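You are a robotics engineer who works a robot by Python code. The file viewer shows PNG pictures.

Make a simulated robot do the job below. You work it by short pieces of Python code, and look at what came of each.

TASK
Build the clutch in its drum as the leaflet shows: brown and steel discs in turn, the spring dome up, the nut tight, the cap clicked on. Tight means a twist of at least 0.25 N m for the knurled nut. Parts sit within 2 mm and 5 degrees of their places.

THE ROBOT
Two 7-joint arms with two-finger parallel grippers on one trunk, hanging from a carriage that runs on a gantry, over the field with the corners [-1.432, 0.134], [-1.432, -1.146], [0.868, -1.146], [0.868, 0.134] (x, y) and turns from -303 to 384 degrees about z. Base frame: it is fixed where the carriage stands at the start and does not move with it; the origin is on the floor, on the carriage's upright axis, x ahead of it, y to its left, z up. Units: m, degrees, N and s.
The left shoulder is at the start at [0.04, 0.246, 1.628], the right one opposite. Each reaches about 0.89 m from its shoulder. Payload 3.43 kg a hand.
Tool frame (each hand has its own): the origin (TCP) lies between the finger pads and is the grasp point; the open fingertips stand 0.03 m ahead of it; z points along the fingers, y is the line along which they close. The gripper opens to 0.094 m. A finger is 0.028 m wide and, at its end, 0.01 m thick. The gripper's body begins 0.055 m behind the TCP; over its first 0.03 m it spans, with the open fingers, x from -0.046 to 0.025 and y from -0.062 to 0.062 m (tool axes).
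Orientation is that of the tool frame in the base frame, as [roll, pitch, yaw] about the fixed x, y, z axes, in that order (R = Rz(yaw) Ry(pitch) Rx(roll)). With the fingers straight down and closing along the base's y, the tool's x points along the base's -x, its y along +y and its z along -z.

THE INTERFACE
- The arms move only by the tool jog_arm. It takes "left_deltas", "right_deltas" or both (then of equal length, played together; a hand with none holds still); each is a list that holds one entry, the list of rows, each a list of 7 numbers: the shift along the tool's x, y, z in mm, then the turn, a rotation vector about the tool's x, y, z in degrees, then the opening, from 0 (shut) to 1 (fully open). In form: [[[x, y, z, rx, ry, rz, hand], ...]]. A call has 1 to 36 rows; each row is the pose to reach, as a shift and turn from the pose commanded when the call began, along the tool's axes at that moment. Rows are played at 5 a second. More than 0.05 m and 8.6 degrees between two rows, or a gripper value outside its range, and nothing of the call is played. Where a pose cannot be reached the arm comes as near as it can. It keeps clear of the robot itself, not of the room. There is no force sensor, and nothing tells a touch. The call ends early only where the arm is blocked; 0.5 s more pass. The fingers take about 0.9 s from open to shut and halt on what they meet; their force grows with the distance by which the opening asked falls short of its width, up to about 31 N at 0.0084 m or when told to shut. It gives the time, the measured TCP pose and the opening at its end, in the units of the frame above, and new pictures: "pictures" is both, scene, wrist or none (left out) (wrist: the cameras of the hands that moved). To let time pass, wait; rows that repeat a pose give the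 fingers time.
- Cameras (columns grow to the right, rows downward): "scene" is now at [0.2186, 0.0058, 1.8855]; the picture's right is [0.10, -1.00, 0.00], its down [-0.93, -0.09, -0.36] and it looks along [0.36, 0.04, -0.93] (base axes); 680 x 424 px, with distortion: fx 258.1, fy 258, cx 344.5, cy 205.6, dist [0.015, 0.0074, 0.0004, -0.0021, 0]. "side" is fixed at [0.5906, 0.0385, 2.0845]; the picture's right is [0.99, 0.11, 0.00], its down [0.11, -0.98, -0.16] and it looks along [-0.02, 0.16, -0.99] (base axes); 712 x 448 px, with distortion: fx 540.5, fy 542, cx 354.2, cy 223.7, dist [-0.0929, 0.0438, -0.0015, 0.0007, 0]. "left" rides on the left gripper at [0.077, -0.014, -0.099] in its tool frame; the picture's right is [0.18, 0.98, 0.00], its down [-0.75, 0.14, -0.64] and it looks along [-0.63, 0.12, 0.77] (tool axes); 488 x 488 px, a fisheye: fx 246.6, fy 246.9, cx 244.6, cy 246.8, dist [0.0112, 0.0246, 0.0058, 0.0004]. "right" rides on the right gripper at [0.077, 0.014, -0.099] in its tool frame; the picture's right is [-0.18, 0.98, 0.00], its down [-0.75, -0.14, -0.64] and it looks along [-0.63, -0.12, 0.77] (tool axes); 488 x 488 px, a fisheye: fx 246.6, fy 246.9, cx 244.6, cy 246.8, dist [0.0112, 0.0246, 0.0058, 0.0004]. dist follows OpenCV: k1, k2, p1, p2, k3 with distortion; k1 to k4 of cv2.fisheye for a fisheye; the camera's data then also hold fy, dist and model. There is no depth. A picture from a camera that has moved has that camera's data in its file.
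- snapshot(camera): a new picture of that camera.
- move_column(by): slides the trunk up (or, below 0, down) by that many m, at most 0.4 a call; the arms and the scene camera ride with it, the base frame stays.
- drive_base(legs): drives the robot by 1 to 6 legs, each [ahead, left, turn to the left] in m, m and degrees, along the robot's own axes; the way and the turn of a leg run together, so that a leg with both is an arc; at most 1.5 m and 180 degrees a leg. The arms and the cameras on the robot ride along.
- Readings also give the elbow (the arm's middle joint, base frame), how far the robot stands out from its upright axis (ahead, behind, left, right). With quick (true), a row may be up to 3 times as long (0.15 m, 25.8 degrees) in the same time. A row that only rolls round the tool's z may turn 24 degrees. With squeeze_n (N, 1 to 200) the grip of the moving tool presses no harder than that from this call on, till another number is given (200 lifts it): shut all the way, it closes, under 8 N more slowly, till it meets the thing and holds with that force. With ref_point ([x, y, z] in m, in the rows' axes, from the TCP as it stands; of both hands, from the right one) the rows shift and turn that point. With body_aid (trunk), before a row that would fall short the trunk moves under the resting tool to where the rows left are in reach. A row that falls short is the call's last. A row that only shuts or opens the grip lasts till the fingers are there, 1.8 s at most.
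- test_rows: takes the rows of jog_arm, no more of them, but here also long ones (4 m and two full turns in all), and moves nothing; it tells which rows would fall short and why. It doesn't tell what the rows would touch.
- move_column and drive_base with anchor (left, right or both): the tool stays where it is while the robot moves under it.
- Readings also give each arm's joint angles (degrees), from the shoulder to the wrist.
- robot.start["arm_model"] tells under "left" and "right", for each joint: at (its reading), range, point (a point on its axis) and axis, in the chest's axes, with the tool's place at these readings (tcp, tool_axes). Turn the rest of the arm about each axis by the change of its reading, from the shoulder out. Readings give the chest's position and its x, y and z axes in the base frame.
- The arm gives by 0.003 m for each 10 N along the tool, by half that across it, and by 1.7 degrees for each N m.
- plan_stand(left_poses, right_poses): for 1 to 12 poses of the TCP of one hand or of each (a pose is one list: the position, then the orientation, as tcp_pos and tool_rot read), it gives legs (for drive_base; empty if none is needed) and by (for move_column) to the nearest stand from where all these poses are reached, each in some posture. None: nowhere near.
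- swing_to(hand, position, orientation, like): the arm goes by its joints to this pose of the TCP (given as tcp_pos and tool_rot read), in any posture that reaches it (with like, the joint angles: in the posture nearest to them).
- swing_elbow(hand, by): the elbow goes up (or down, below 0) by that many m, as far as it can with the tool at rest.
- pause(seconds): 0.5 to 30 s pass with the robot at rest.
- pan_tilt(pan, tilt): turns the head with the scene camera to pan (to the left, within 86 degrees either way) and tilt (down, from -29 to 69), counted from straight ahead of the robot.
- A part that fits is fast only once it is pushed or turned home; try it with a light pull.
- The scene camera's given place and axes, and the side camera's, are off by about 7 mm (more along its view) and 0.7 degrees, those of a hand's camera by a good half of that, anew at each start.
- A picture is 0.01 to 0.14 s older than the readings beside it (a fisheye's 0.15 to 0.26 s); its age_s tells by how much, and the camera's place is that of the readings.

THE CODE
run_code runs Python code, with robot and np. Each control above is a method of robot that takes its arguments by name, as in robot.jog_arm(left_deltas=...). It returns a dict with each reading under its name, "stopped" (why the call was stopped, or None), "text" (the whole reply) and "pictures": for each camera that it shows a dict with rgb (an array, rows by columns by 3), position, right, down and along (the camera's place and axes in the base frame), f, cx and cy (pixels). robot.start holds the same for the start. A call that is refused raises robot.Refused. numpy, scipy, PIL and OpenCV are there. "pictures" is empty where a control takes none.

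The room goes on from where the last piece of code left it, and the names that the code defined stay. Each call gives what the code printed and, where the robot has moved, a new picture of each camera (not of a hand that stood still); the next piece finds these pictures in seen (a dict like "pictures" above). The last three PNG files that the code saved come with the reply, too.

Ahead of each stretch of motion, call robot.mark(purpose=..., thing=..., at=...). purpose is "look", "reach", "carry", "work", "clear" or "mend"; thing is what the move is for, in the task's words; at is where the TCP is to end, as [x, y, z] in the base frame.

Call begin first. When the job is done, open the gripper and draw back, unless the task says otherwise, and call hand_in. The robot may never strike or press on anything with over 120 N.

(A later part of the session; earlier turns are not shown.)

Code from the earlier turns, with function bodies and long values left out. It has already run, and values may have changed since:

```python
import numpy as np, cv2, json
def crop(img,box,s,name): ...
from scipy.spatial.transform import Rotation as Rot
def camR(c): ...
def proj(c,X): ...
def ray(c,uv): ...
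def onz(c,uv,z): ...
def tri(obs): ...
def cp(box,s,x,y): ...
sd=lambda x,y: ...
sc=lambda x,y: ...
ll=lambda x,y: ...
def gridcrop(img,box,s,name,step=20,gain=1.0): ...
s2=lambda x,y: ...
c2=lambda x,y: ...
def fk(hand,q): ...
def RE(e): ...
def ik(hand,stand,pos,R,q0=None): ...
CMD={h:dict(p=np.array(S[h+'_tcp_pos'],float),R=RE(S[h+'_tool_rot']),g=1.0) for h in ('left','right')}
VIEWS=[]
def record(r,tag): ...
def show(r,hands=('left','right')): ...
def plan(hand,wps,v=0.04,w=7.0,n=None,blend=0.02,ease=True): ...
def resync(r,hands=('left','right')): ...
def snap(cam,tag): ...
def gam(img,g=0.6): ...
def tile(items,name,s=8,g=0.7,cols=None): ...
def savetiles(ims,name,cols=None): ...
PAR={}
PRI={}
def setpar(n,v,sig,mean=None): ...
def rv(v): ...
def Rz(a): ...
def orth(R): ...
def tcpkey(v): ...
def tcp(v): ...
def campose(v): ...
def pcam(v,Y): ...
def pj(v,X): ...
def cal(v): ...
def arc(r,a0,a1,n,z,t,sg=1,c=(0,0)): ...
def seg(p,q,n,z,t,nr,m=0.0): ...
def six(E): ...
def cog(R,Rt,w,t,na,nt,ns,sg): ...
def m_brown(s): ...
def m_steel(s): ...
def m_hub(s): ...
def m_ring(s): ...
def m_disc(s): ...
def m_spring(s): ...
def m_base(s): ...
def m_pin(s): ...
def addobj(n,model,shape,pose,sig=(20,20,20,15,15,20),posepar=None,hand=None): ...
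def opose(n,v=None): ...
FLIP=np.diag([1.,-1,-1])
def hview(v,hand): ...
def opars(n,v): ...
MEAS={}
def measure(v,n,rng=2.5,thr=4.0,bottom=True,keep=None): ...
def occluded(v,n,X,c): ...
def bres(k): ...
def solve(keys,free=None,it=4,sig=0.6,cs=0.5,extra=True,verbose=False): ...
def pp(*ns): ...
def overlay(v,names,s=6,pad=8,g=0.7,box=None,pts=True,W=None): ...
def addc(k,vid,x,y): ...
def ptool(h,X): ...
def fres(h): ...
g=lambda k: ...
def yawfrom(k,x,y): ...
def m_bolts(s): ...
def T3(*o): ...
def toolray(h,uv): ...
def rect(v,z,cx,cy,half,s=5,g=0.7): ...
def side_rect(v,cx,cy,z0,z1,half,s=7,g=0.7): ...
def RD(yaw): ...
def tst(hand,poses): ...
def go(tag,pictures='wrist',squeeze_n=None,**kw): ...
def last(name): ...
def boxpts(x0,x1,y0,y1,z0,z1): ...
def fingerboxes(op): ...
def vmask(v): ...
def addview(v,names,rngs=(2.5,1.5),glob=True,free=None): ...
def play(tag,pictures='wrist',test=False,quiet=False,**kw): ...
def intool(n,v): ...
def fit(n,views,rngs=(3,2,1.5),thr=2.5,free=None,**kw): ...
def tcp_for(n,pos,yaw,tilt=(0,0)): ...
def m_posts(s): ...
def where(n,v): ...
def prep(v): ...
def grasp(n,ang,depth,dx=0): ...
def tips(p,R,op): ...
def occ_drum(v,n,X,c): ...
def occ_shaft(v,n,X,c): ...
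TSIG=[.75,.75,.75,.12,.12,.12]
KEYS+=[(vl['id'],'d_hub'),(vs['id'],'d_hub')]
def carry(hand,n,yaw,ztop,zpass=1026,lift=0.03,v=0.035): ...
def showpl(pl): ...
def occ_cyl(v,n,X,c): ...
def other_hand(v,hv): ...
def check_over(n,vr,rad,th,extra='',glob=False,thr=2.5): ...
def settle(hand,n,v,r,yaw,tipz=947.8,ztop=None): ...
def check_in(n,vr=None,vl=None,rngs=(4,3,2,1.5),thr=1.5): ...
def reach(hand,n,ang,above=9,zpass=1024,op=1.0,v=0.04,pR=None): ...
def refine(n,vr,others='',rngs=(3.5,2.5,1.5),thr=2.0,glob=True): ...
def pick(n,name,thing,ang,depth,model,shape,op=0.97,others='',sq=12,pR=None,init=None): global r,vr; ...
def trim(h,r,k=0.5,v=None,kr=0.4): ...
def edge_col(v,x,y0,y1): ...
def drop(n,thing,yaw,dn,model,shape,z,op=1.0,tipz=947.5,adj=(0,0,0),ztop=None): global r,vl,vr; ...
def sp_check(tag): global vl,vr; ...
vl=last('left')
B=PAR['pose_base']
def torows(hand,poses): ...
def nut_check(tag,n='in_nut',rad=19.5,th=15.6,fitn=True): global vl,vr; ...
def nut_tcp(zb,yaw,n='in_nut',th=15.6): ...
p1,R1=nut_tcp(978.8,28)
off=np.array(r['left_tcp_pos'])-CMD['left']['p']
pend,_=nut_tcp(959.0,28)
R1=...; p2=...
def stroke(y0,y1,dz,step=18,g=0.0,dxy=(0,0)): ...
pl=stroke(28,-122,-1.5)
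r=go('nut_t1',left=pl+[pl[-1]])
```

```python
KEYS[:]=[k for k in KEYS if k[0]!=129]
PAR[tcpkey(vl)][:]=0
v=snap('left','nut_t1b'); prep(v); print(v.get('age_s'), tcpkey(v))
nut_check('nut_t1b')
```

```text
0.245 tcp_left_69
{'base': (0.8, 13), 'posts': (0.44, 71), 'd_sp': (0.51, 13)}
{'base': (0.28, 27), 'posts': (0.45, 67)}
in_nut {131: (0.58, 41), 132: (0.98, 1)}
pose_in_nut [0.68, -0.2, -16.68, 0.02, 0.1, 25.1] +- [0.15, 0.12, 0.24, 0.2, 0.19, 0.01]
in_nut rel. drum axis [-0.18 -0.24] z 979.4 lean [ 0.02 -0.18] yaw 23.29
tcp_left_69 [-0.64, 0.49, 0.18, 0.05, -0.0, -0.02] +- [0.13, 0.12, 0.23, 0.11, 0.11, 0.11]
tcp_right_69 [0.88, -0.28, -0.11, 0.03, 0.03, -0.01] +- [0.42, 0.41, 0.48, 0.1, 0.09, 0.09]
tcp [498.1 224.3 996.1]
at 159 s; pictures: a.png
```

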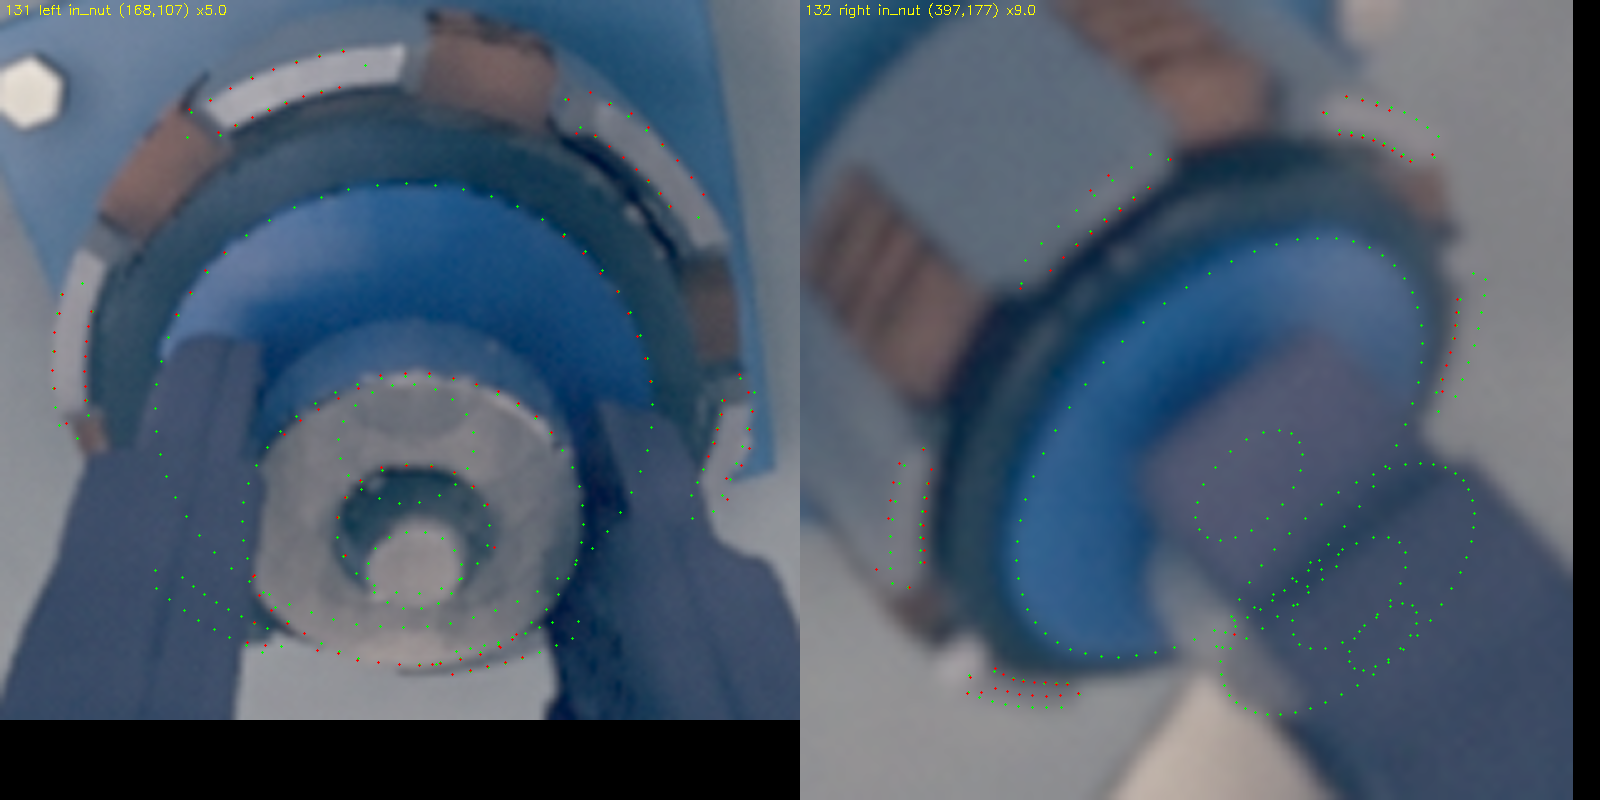

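```python
def unstale(v,names='base posts',angs=np.arange(-1,10.1,1.0)):
    k=tcpkey(v); best=None
    PRI[k]=(np.zeros(6),np.r_[np.array(TSIG)[:5],10.])
    for a in angs:
        PAR[k]=np.array([0,0,0,0,0,a],float); sc=0
        for n in names.split():
            if measure(v,n,1.2,thr=4.0):
                M=MEAS[(v['id'],n)]; sc+=M['w'].sum()*(3 if n=='base' else 1)
        if best is None or sc>best[0]: best=(sc,a)
    PAR[k]=np.array([0,0,0,0,0,best[1]],float); return best
KEYS[:]=[k for k in KEYS if k[0] not in (129,131)]
print(unstale(vl)); nut_check('nut_t1b')
```

```text
(np.float32(142.79192), np.float64(5.0))
{'base': (0.34, 28), 'posts': (0.32, 72), 'd_sp': (0.47, 13)}
{'base': (0.3, 27), 'posts': (0.46, 70)}
in_nut {131: (0.58, 41), 133: (0.22, 2)}
pose_in_nut [0.64, -0.2, -16.73, 0.01, 0.09, 25.1] +- [0.15, 0.12, 0.23, 0.2, 0.19, 0.01]
in_nut rel. drum axis [-0.13 -0.26] z 979.4 lean [ 0.03 -0.19] yaw 28.58
tcp_left_69 [-0.65, 0.48, 0.18, 0.07, -0.01, 5.27] +- [0.12, 0.12, 0.21, 0.09, 0.1, 0.12]
tcp_right_69 [0.85, -0.26, -0.15, 0.02, 0.03, -0.02] +- [0.42, 0.41, 0.48, 0.1, 0.09, 0.09]
tcp [498.1 224.3 996.1]
at 159 s; pictures: a.png
```

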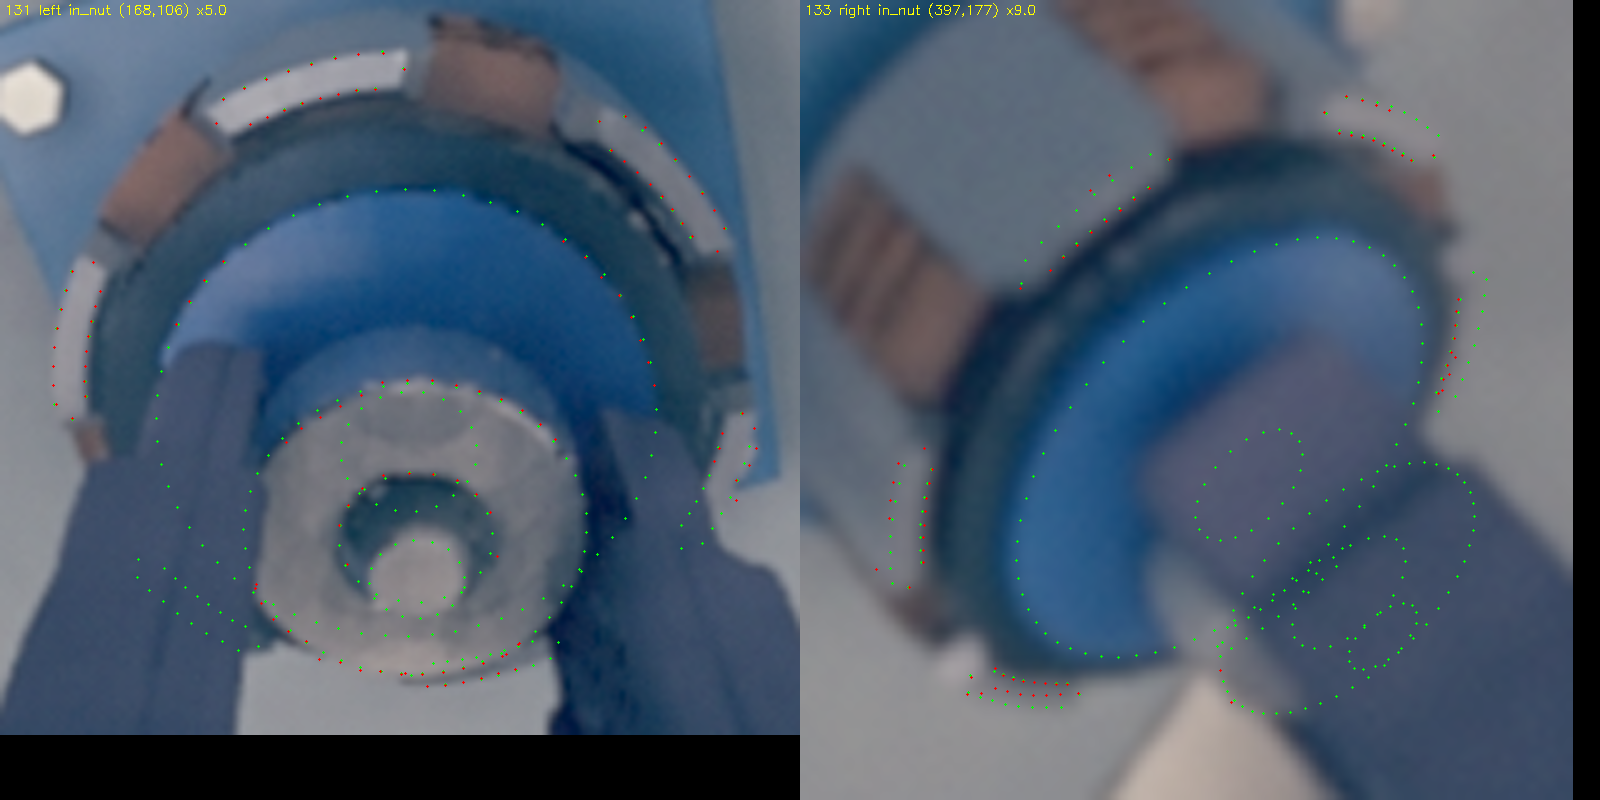

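```python
pl=stroke(-122,-358,-0.8,step=20)
robot.mark(purpose='work',thing='knurled nut',at=list(pl[-1][0]))
r=go('nut_t2',left=pl+[pl[-1]]); YAW=-358
print(r['text'])
vl=last('left'); vl['held']=[('in_nut',19.5,-15.6,0)]; print(unstale(vl)); nut_check('nut_t2')
```

```text
t 162.1 stopped None
left [0.4974 0.2245 0.9941] [180.0, 0.0, 2.2] open 0.0373 meas-cmd mm [ 0.2 -0.   1.6] deg [-0.  -0.   0.2] q [7.6, -2.1, -31.6, 82.0, -80.3, -87.8, -156.7]
chest [0.5008, -0.0991, 1.5523]
clock: 162.1
left_tcp_pos: [0.4974, 0.2245, 0.9941]
left_tool_rot: [180.0, 0.0, 2.2]
left_opening: 0.0373
left_joint angles: [7.6, -2.1, -31.6, 82.0, -80.3, -87.8, -156.7]
left_elbow: [0.2806, 0.0079, 1.221]
right_tcp_pos: [0.7215, 0.2186, 1.0292]
right_tool_rot: [-180.0, 0.2, -70.1]
right_opening: 0.075
right_joint angles: [-19.9, 2.5, -5.9, 114.2, 6.0, -94.0, -18.8]
right_elbow: [0.7582, -0.1433, 1.225]
left joints allow a turn about the tool's z of: [20.0, -330.0]
trunk travel left (down, up): [-0.706, 0.075]
robot x, y, heading: [0.5018, -0.1004, 90.9]
stands out: [0.402, 0.107, 0.312, 0.311]
chest position: [0.5008, -0.0991, 1.5523]
chest axes: [[-0.0142, 0.9999, -0.0001], [-0.9999, -0.0142, 0.0003], [0.0003, 0.0001, 1.0]]
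head pan, tilt: [5.6, 68.8]
(np.float32(143.55498), np.float64(1.0))
{'base': (0.31, 29), 'posts': (0.3, 73), 'd_sp': (0.42, 11)}
{'base': (0.2, 27), 'posts': (0.51, 57)}
in_nut {134: (0.51, 30), 135: (0.81, 11)}
pose_in_nut [0.36, 0.02, -16.81, 0.04, 0.13, 25.1] +- [0.16, 0.14, 0.23, 0.2, 0.19, 0.01]
in_nut rel. drum axis [-0.05  0.12] z 977.8 lean [ 0.17 -0.02] yaw 27.94
tcp_left_70 [-0.35, -0.07, 0.5, -0.01, 0.04, 0.63] +- [0.11, 0.11, 0.21, 0.1, 0.09, 0.11]
tcp_right_70 [0.95, -0.17, -0.13, 0.05, 0.03, 0.0] +- [0.44, 0.42, 0.49, 0.1, 0.09, 0.09]
tcp [497.4 224.2 994.6]
at 162 s; pictures: scene, left, side, a.png
```

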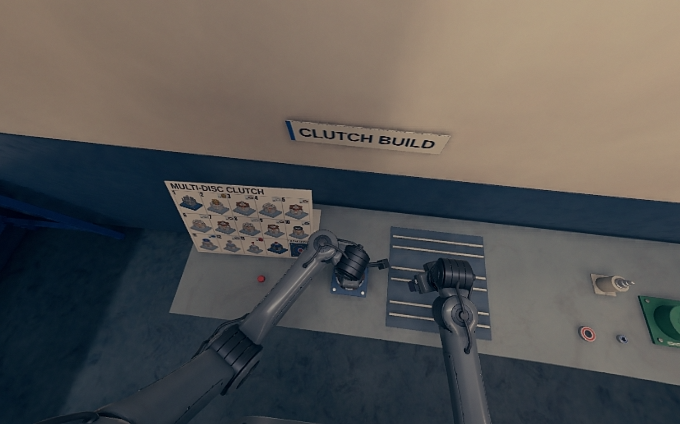

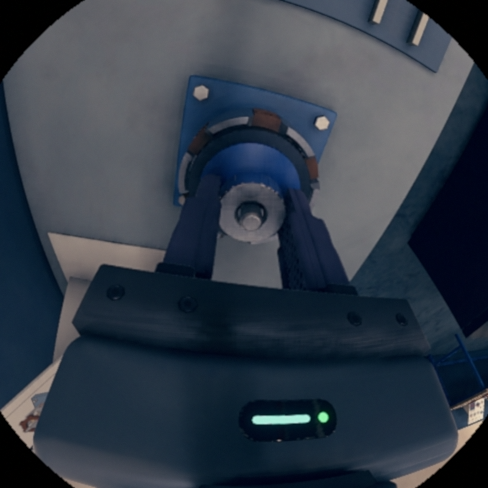

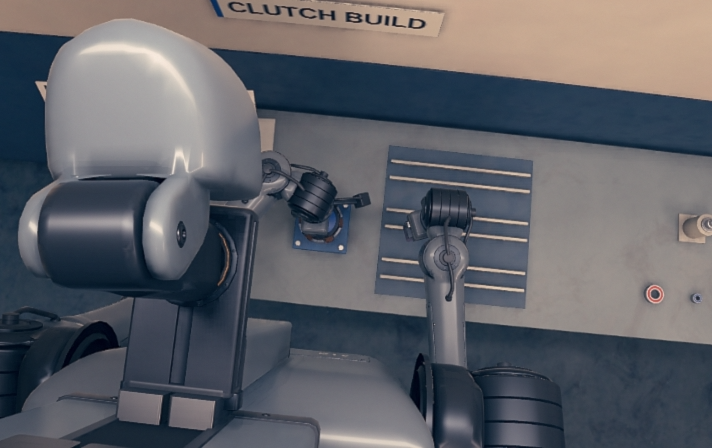

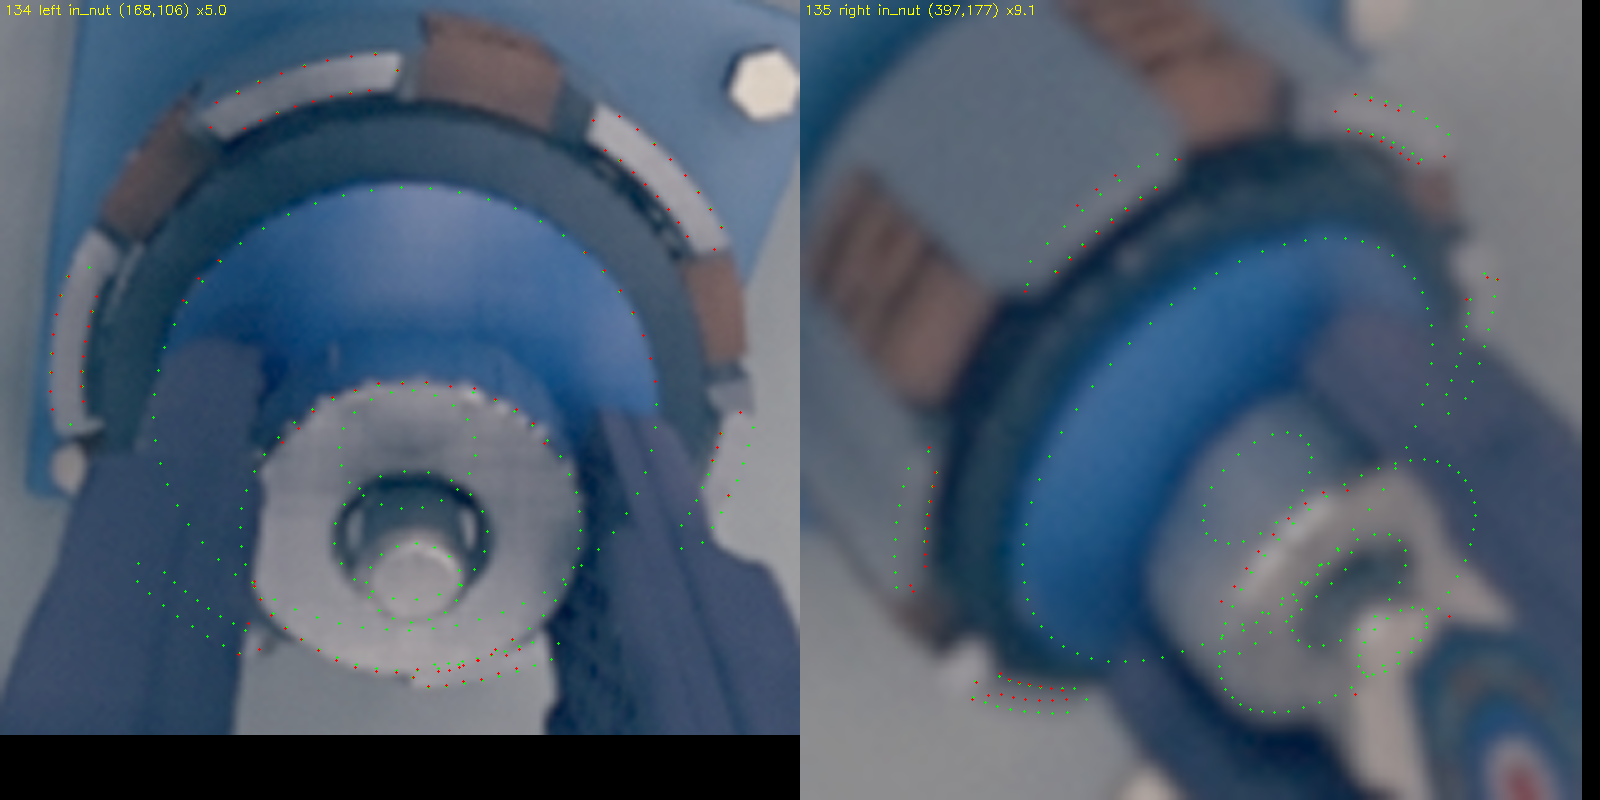

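```python
def rewind(ang,dz,op=0.54):
    c=CMD['left']['p'].copy(); Rc=CMD['left']['R']
    n=int(np.ceil(ang/23.))+1; vel=np.ones(n); vel[0]=vel[-1]=0.5; u=np.cumsum(vel)/vel.sum()
    out=[(c,Rc,op)]+[(c+np.array([0,0,dz/1e3])*min(1,(k+1)/2),Rz(ang*t)@Rc,op) for k,t in enumerate(u)]
    out.append((out[-1][0],out[-1][1],0.0))
    return out
pl=rewind(399,1.9)
robot.mark(purpose='work',thing='knurled nut',at=list(pl[-1][0]))
r=go('nut_re1',left=pl,squeeze_n=20); YAW=41
vl=last('left'); vl['held']=[('in_nut',19.5,-15.6,0)]
PRI['pose_in_nut']=(np.array([0.0,0,-16.8,0.0,0.0,25.1]),np.array([1.5,.3,1.0,0.2,0.2,0.01]))
print(unstale(vl,angs=np.arange(-4,4.1,1))); nut_check('nut_re1')
```

```text
t 168.3 stopped None
left [0.4982 0.2231 0.9944] [180.0, -0.1, 41.3] open 0.0374 meas-cmd mm [ 1.  -1.4  0. ] deg [ 0.07 -0.08  0.3 ] q [2.4, -4.8, -51.2, 84.3, 70.7, -88.8, 111.1]
chest [0.5011, -0.0993, 1.5525]
(np.float32(132.86763), np.float64(0.0))
{'base': (0.28, 35), 'posts': (0.33, 75), 'd_sp': (0.29, 10)}
{'base': (0.28, 27), 'posts': (0.45, 59)}
in_nut {136: (0.68, 29), 137: (0.59, 3)}
pose_in_nut [0.19, -0.06, -16.18, 0.05, 0.06, 25.1] +- [0.31, 0.18, 0.57, 0.2, 0.2, 0.01]
in_nut rel. drum axis [-0.18 -0.03] z 977.2 lean [ 0.02 -0.08] yaw 6.39
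tcp_left_71 [-0.67, 0.61, -0.87, 0.03, 0.02, -0.02] +- [0.11, 0.11, 0.2, 0.09, 0.09, 0.1]
tcp_right_71 [0.84, -0.47, 0.11, 0.02, 0.06, 0.01] +- [0.44, 0.41, 0.48, 0.1, 0.09, 0.09]
tcp [497.4 224.  993.4]
at 168 s; pictures: scene, left, side, a.png
```

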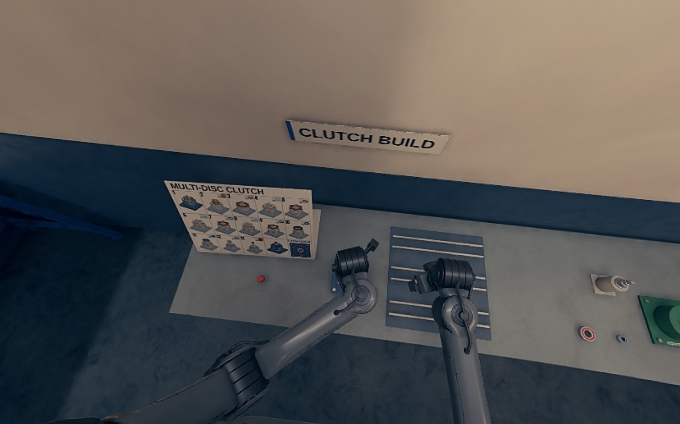

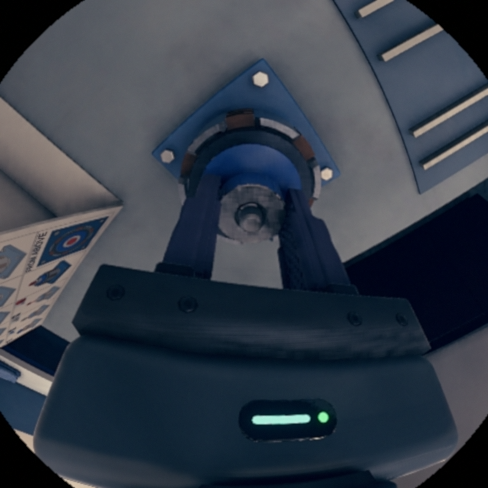

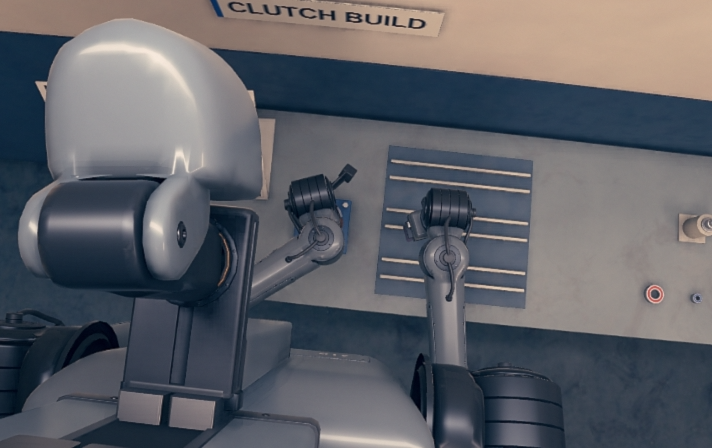

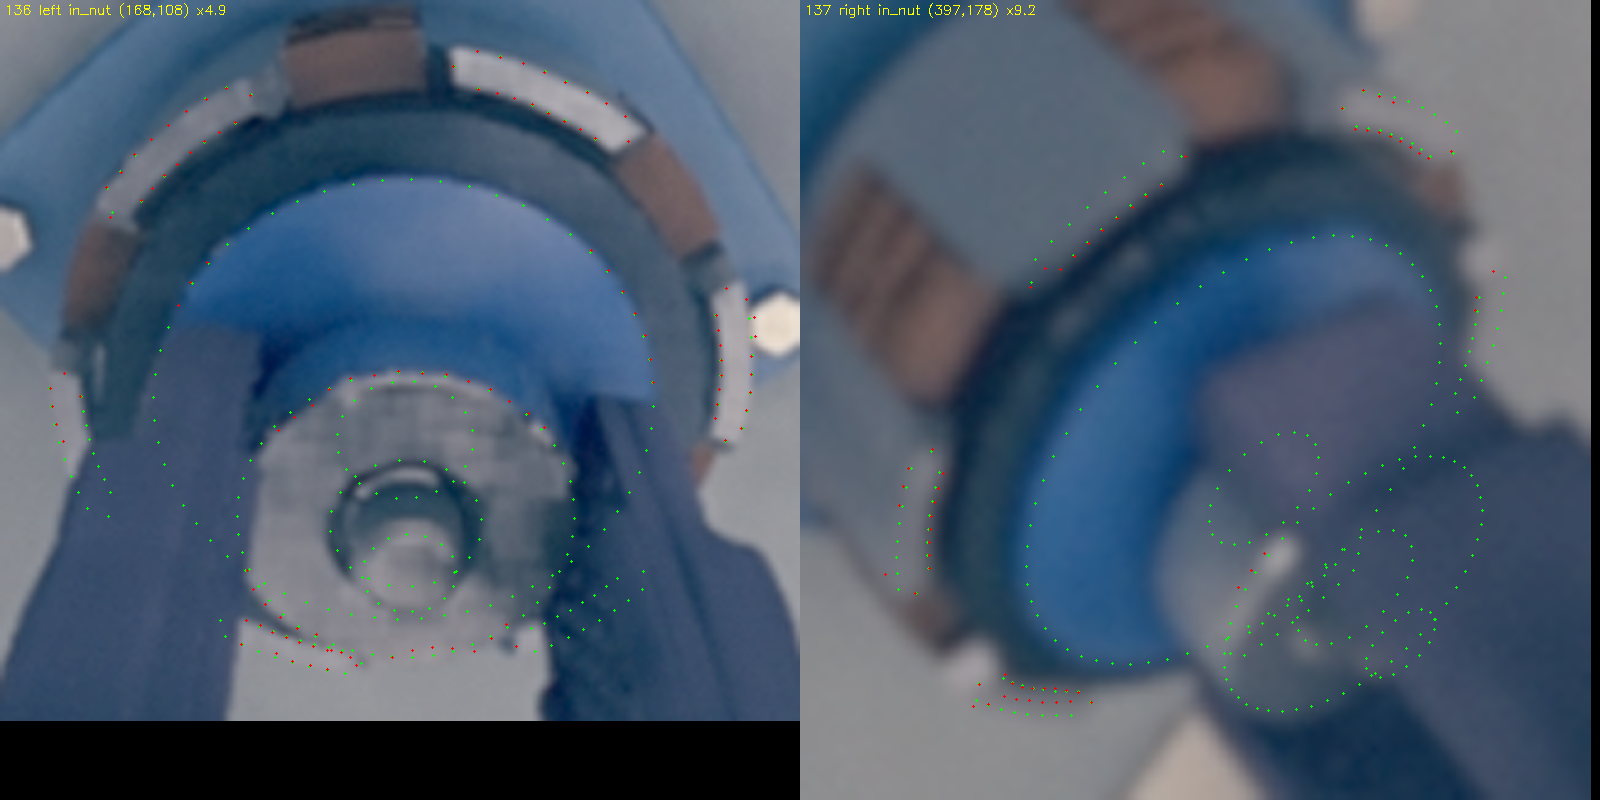

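```python
PAR['pose_in_nut'][:2]=[0.1,0.0]
pl=stroke(41,-358,-2.3,step=21)
robot.mark(purpose='work',thing='knurled nut',at=list(pl[-1][0]))
r=go('nut_t3',left=pl+[pl[-1]]); YAW=-358
vl=last('left'); vl['held']=[('in_nut',19.5,-15.6,0)]; print(unstale(vl)); nut_check('nut_t3')
```

```text
t 172.7 stopped None
left [0.4983 0.2241 0.9921] [179.8, -0.2, 2.1] open 0.0373 meas-cmd mm [ 1.1 -0.5  0. ] deg [-0.19 -0.21  0.1 ] q [7.4, -1.2, -32.6, 82.4, -76.3, -86.8, -160.1]
chest [0.501, -0.0993, 1.5527]
(np.float32(125.48248), np.float64(5.0))
{'base': (0.35, 31), 'posts': (0.26, 73), 'd_sp': (0.47, 10)}
{'base': (0.3, 27), 'posts': (0.49, 62)}
in_nut {138: (0.68, 29), 139: (0.61, 9)}
pose_in_nut [0.32, -0.18, -15.88, 0.03, 0.13, 25.1] +- [0.24, 0.16, 0.38, 0.2, 0.19, 0.01]
in_nut rel. drum axis [-0.04 -0.01] z 975.7 lean [-0.03  0.12] yaw -29.06
tcp_left_72 [-0.76, 0.28, -0.46, 0.04, 0.05, 3.73] +- [0.11, 0.11, 0.21, 0.09, 0.09, 0.11]
tcp_right_72 [0.9, -0.09, 0.25, 0.05, 0.08, -0.01] +- [0.44, 0.41, 0.48, 0.1, 0.09, 0.09]
tcp [497.3 224.3 991.6]
at 173 s; pictures: scene, left, side, a.png
```

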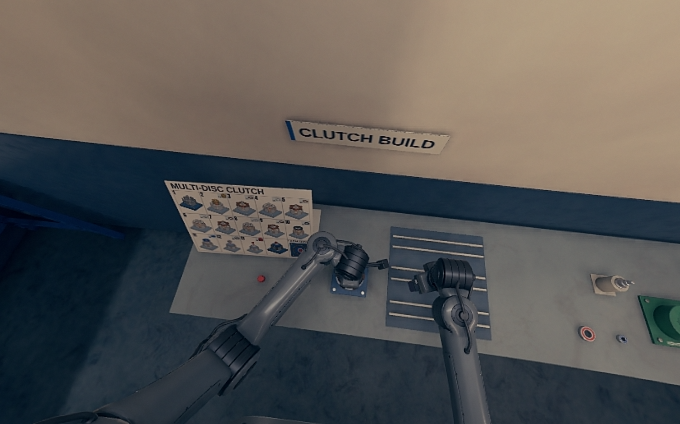

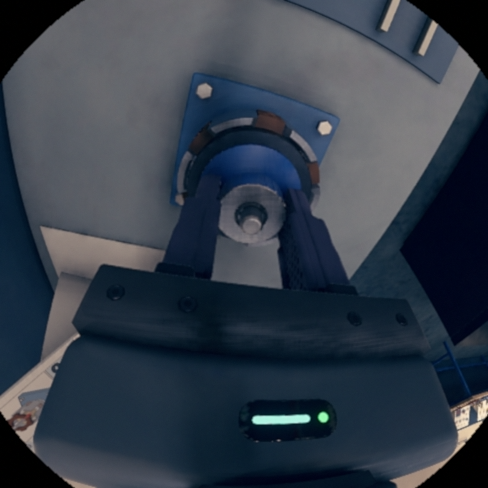

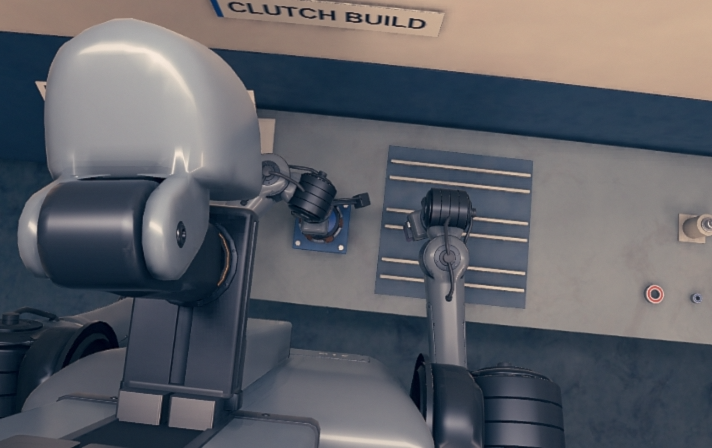

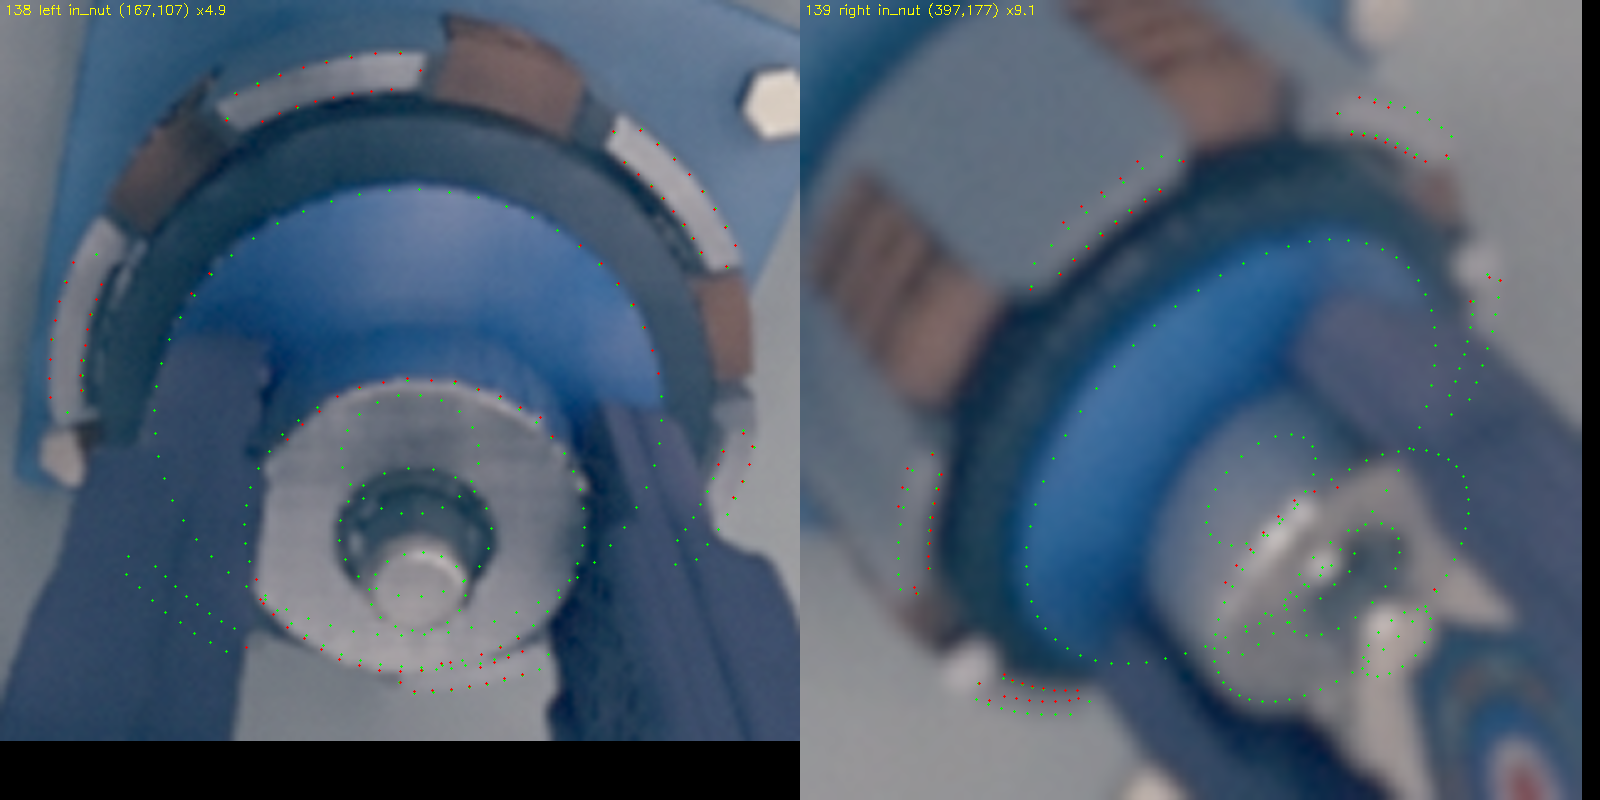

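```python
pl=rewind(399,1.2)
robot.mark(purpose='work',thing='knurled nut',at=list(pl[-1][0]))
r=go('nut_re2',left=pl,squeeze_n=22); YAW=41
vl=last('left'); vl['held']=[('in_nut',19.5,-15.6,0)]
PRI['pose_in_nut']=(np.array([0.0,0,-16.8,0.0,0.0,25.1]),np.array([1.5,.3,1.0,0.2,0.2,0.01]))
print(unstale(vl,angs=np.arange(-4,4.1,1))); nut_check('nut_re2')
```

```text
t 179.1 stopped None
left [0.4983 0.2247 0.9919] [-179.8, -0.1, 41.1] open 0.0375 meas-cmd mm [ 1.1  0.1 -1.4] deg [0.22 0.06 0.1 ] q [2.3, -5.1, -51.0, 84.1, 71.1, -88.2, 110.4]
chest [0.5011, -0.0991, 1.5525]
(np.float32(147.43604), np.float64(0.0))
{'base': (0.32, 35), 'posts': (0.26, 74), 'd_sp': (0.36, 8)}
{'base': (0.28, 27), 'posts': (0.46, 63)}
in_nut {140: (0.6, 33), 141: (1.0, 2)}
pose_in_nut [0.64, -0.05, -15.03, 0.01, 0.05, 25.1] +- [0.3, 0.16, 0.52, 0.2, 0.2, 0.01]
in_nut rel. drum axis [0.62 0.71] z 977.7 lean [ 0.09 -0.2 ] yaw 6.23
tcp_left_73 [-0.65, -0.39, 0.69, 0.01, -0.01, 0.02] +- [0.11, 0.11, 0.2, 0.09, 0.09, 0.1]
tcp_right_73 [0.9, -0.6, 0.2, 0.02, 0.05, 0.02] +- [0.43, 0.41, 0.48, 0.1, 0.09, 0.09]
tcp [497.9 224.4 992.7]
at 179 s; pictures: scene, left, side, a.png
```

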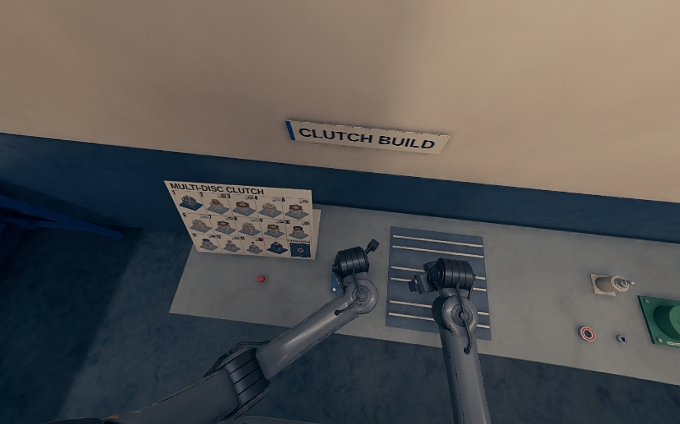

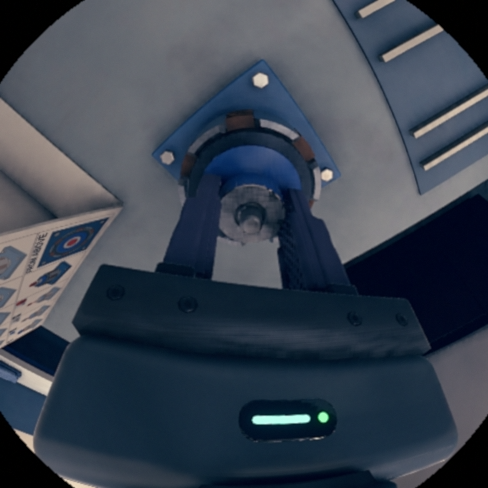

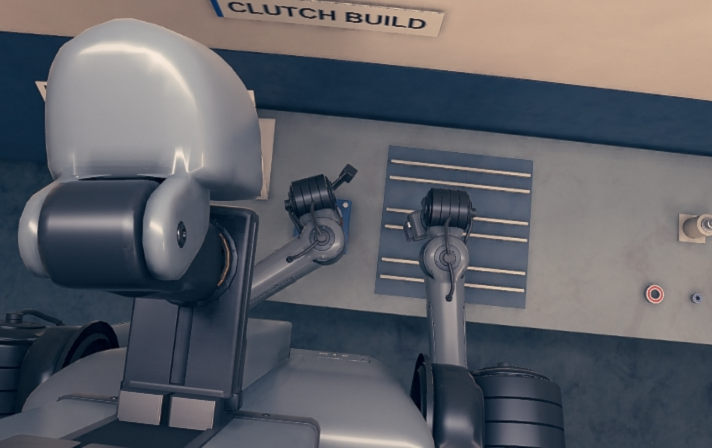

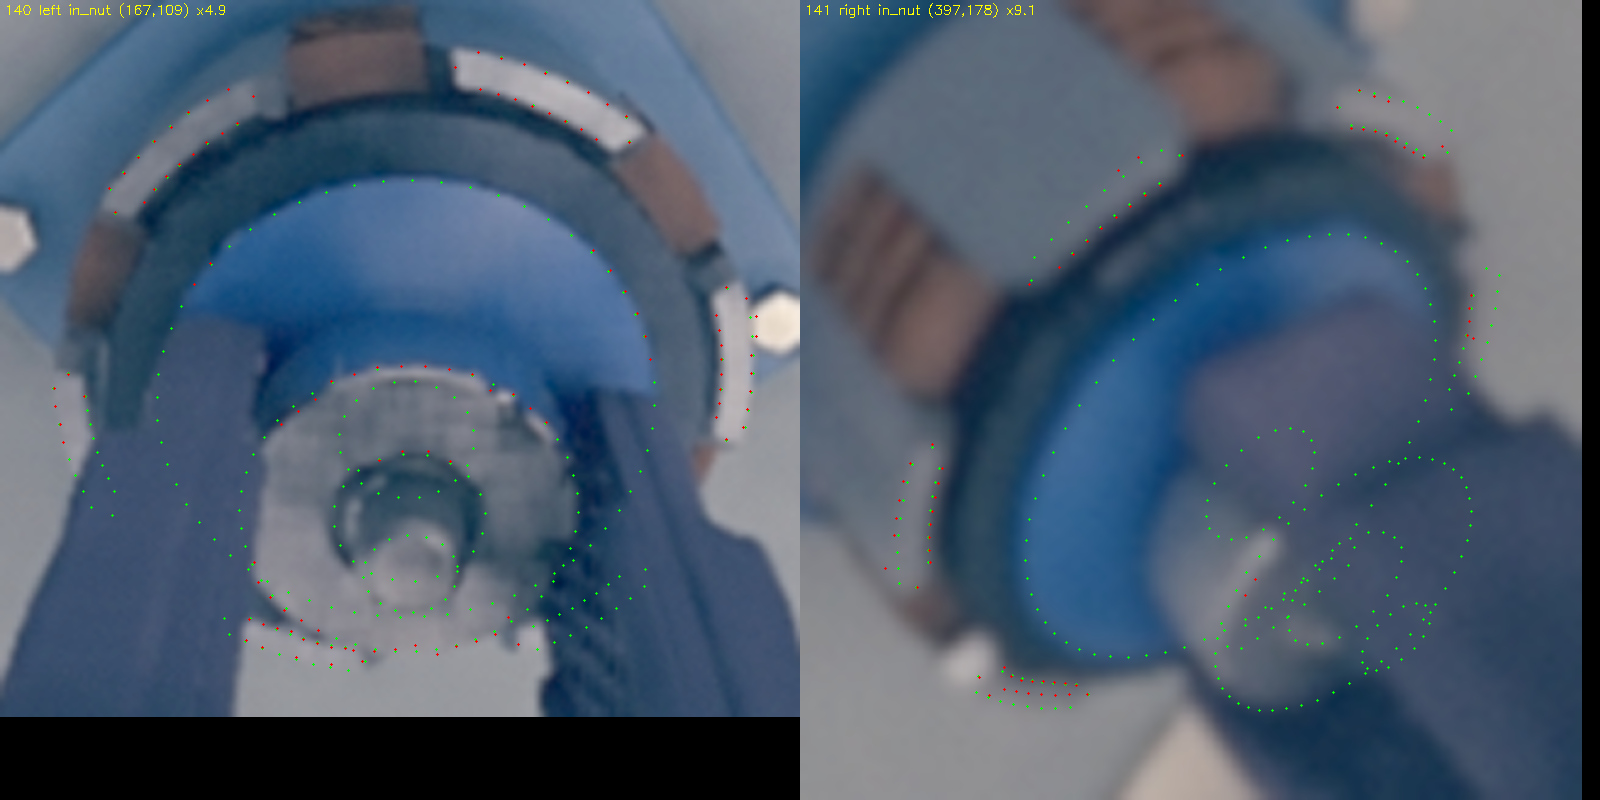

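```python
addobj('d_nut',m_ring,'s_nut',[B[0],B[1],977,0,0,0],sig=(.03,.03,10,.03,.03,.01))
def nut_z(v,z0):
    held=v.get('held'); v['held']=[]; PAR['pose_d_nut'][:]=[B[0],B[1],z0,0,0,0]
    for rng in (2.5,1.5,1.2):
        measure(v,'d_nut',rng,thr=2.0,bottom=False); res=solve([(v['id'],'d_nut')],free=['pose_d_nut'],extra=False,it=3)
    v['held']=held
    return round(PAR['pose_d_nut'][2],2),round(list(res.values())[0],2),len(MEAS[(v['id'],'d_nut')]['idx'])
for i,z in ((127,980),(131,979.4),(134,977.8),(136,977.8),(138,975.7),(140,976.5)): print(i,VIEWS[i]['tag'],nut_z(VIEWS[i],z),np.round(tcp(VIEWS[i])[0],1))
ims=[side_rect(VIEWS[i],B[0],B[1],945,1000,30,s=9) for i in (127,134,136,138,140)]
ims+=[side_rect(VIEWS[i],B[0],B[1],945,1000,30,s=9) for i in (128,135,137,139,141)]
savetiles(ims,'a.png',cols=5)
```

```text
127 nut_down (np.float64(979.47), 0.57, 37) [497.4 224.  996.8]
131 nut_t1b (np.float64(979.14), 0.61, 37) [498.1 224.3 996.1]
134 nut_t2 (np.float64(978.01), 0.58, 41) [497.4 224.2 994.6]
136 nut_re1 (np.float64(977.87), 0.63, 28) [497.4 224.  993.4]
138 nut_t3 (np.float64(975.99), 0.57, 32) [497.3 224.3 991.6]
140 nut_re2 (np.float64(976.6), 0.68, 28) [497.9 224.4 992.7]
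at 179 s; pictures: none, as the robot has not moved
```

View /workdir/runs/start0/a.png

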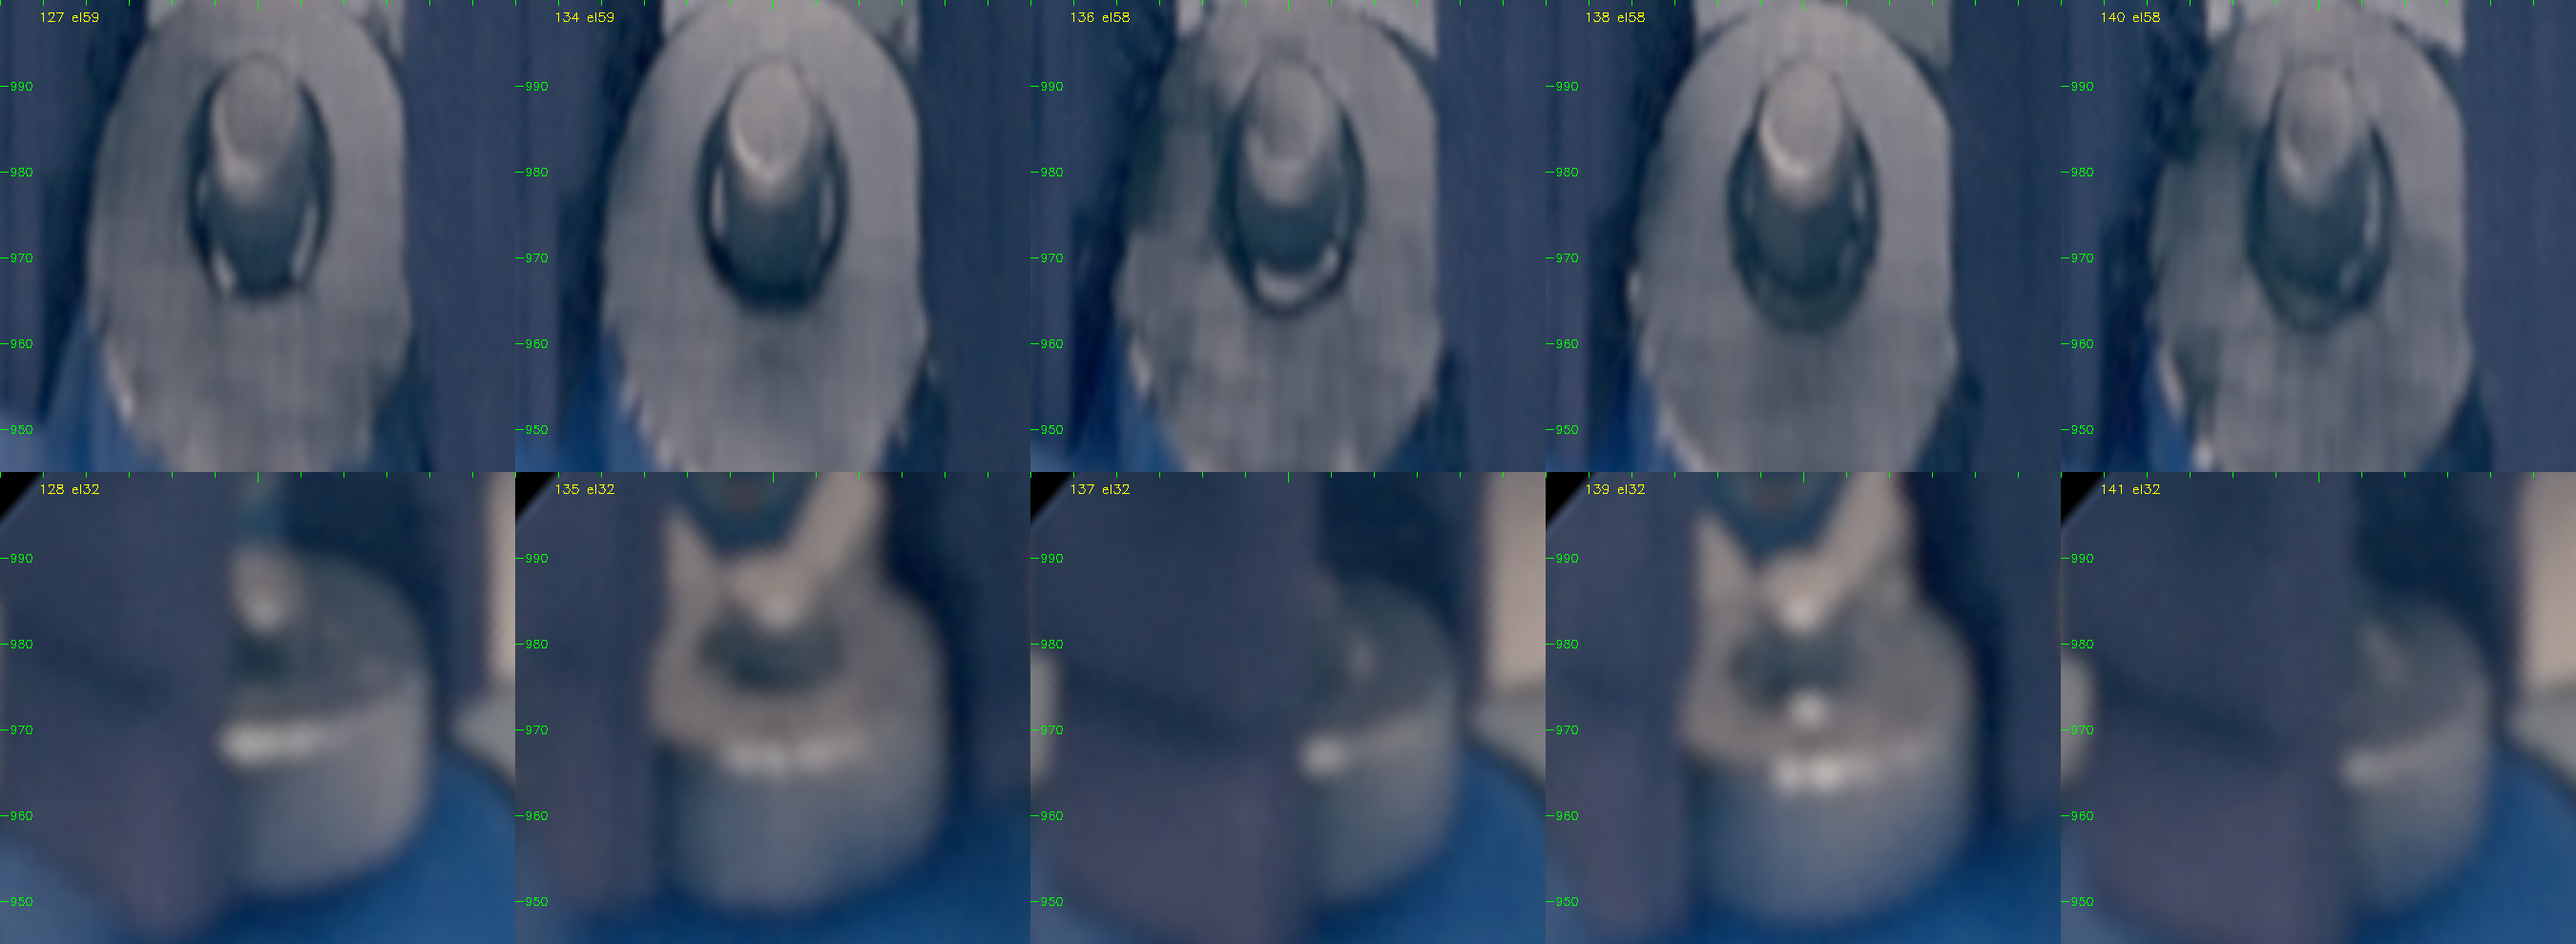

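```python
PAR['pose_in_nut'][:]=[0.1,0,-16.6,0,0,25.1]
def lag(r): return Rot.from_matrix(RE(r['left_tool_rot'])@CMD['left']['R'].T).as_rotvec(degrees=True)[2]
TOT=785; HIST=[]
robot.mark(purpose='work',thing='knurled nut',at=list(CMD['left']['p']-[0,0,0.0012]))
for d in (150,80):
    pl=stroke(YAW,YAW-d,-d*2/360,step=19)
    r=go('nut_t4',left=pl); YAW-=d; TOT+=d
    HIST.append((TOT,lag(r))); print('total',TOT,'lag %.2f'%lag(r))
    if lag(r)>0.6: break
vl=last('left'); vl['held']=[('in_nut',19.5,-15.6,0)]; print(unstale(vl)); nut_check('nut_t4',fitn=False); print(nut_z(vl,975))
```

```text
t 181.3 stopped None
left [0.4987 0.2229 0.9926] [-179.9, -0.1, -109.1] open 0.0374 meas-cmd mm [ 1.4 -1.8  0.1] deg [-0.13 -0.06 -0.1 ] q [-2.1, 1.6, -41.1, 92.7, 0.5, -90.1, 20.7]
chest [0.5011, -0.0994, 1.5525]
total 935 lag -0.10
t 182.8 stopped None
left [0.4969 0.2242 0.9915] [-179.9, 0.0, 170.9] open 0.0372 meas-cmd mm [-0.5 -0.4 -0.5] deg [-0.1   0.02 -0.1 ] q [-0.3, 0.2, -33.9, 90.2, -37.3, -90.0, -28.7]
chest [0.5009, -0.0992, 1.5525]
total 1015 lag -0.10
(np.float32(147.0216), np.float64(5.0))
{'base': (0.33, 25), 'posts': (0.3, 82), 'd_sp': (0.43, 11)}
{'base': (0.21, 27), 'posts': (0.48, 69)}
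in_nut rel. drum axis [-0.57 -0.1 ] z 975.1 lean [-0.01  0.08] yaw 20.62
tcp_left_75 [0.42, -0.25, 0.3, 0.02, -0.02, 4.61] +- [0.11, 0.11, 0.18, 0.1, 0.09, 0.13]
tcp_right_75 [1.02, -0.23, 0.14, 0.02, 0.05, -0.02] +- [0.43, 0.41, 0.48, 0.1, 0.09, 0.09]
tcp [497.3 224.  991.7]
(np.float64(975.77), 0.55, 28)
at 183 s; pictures: scene, left, side, a.png
```

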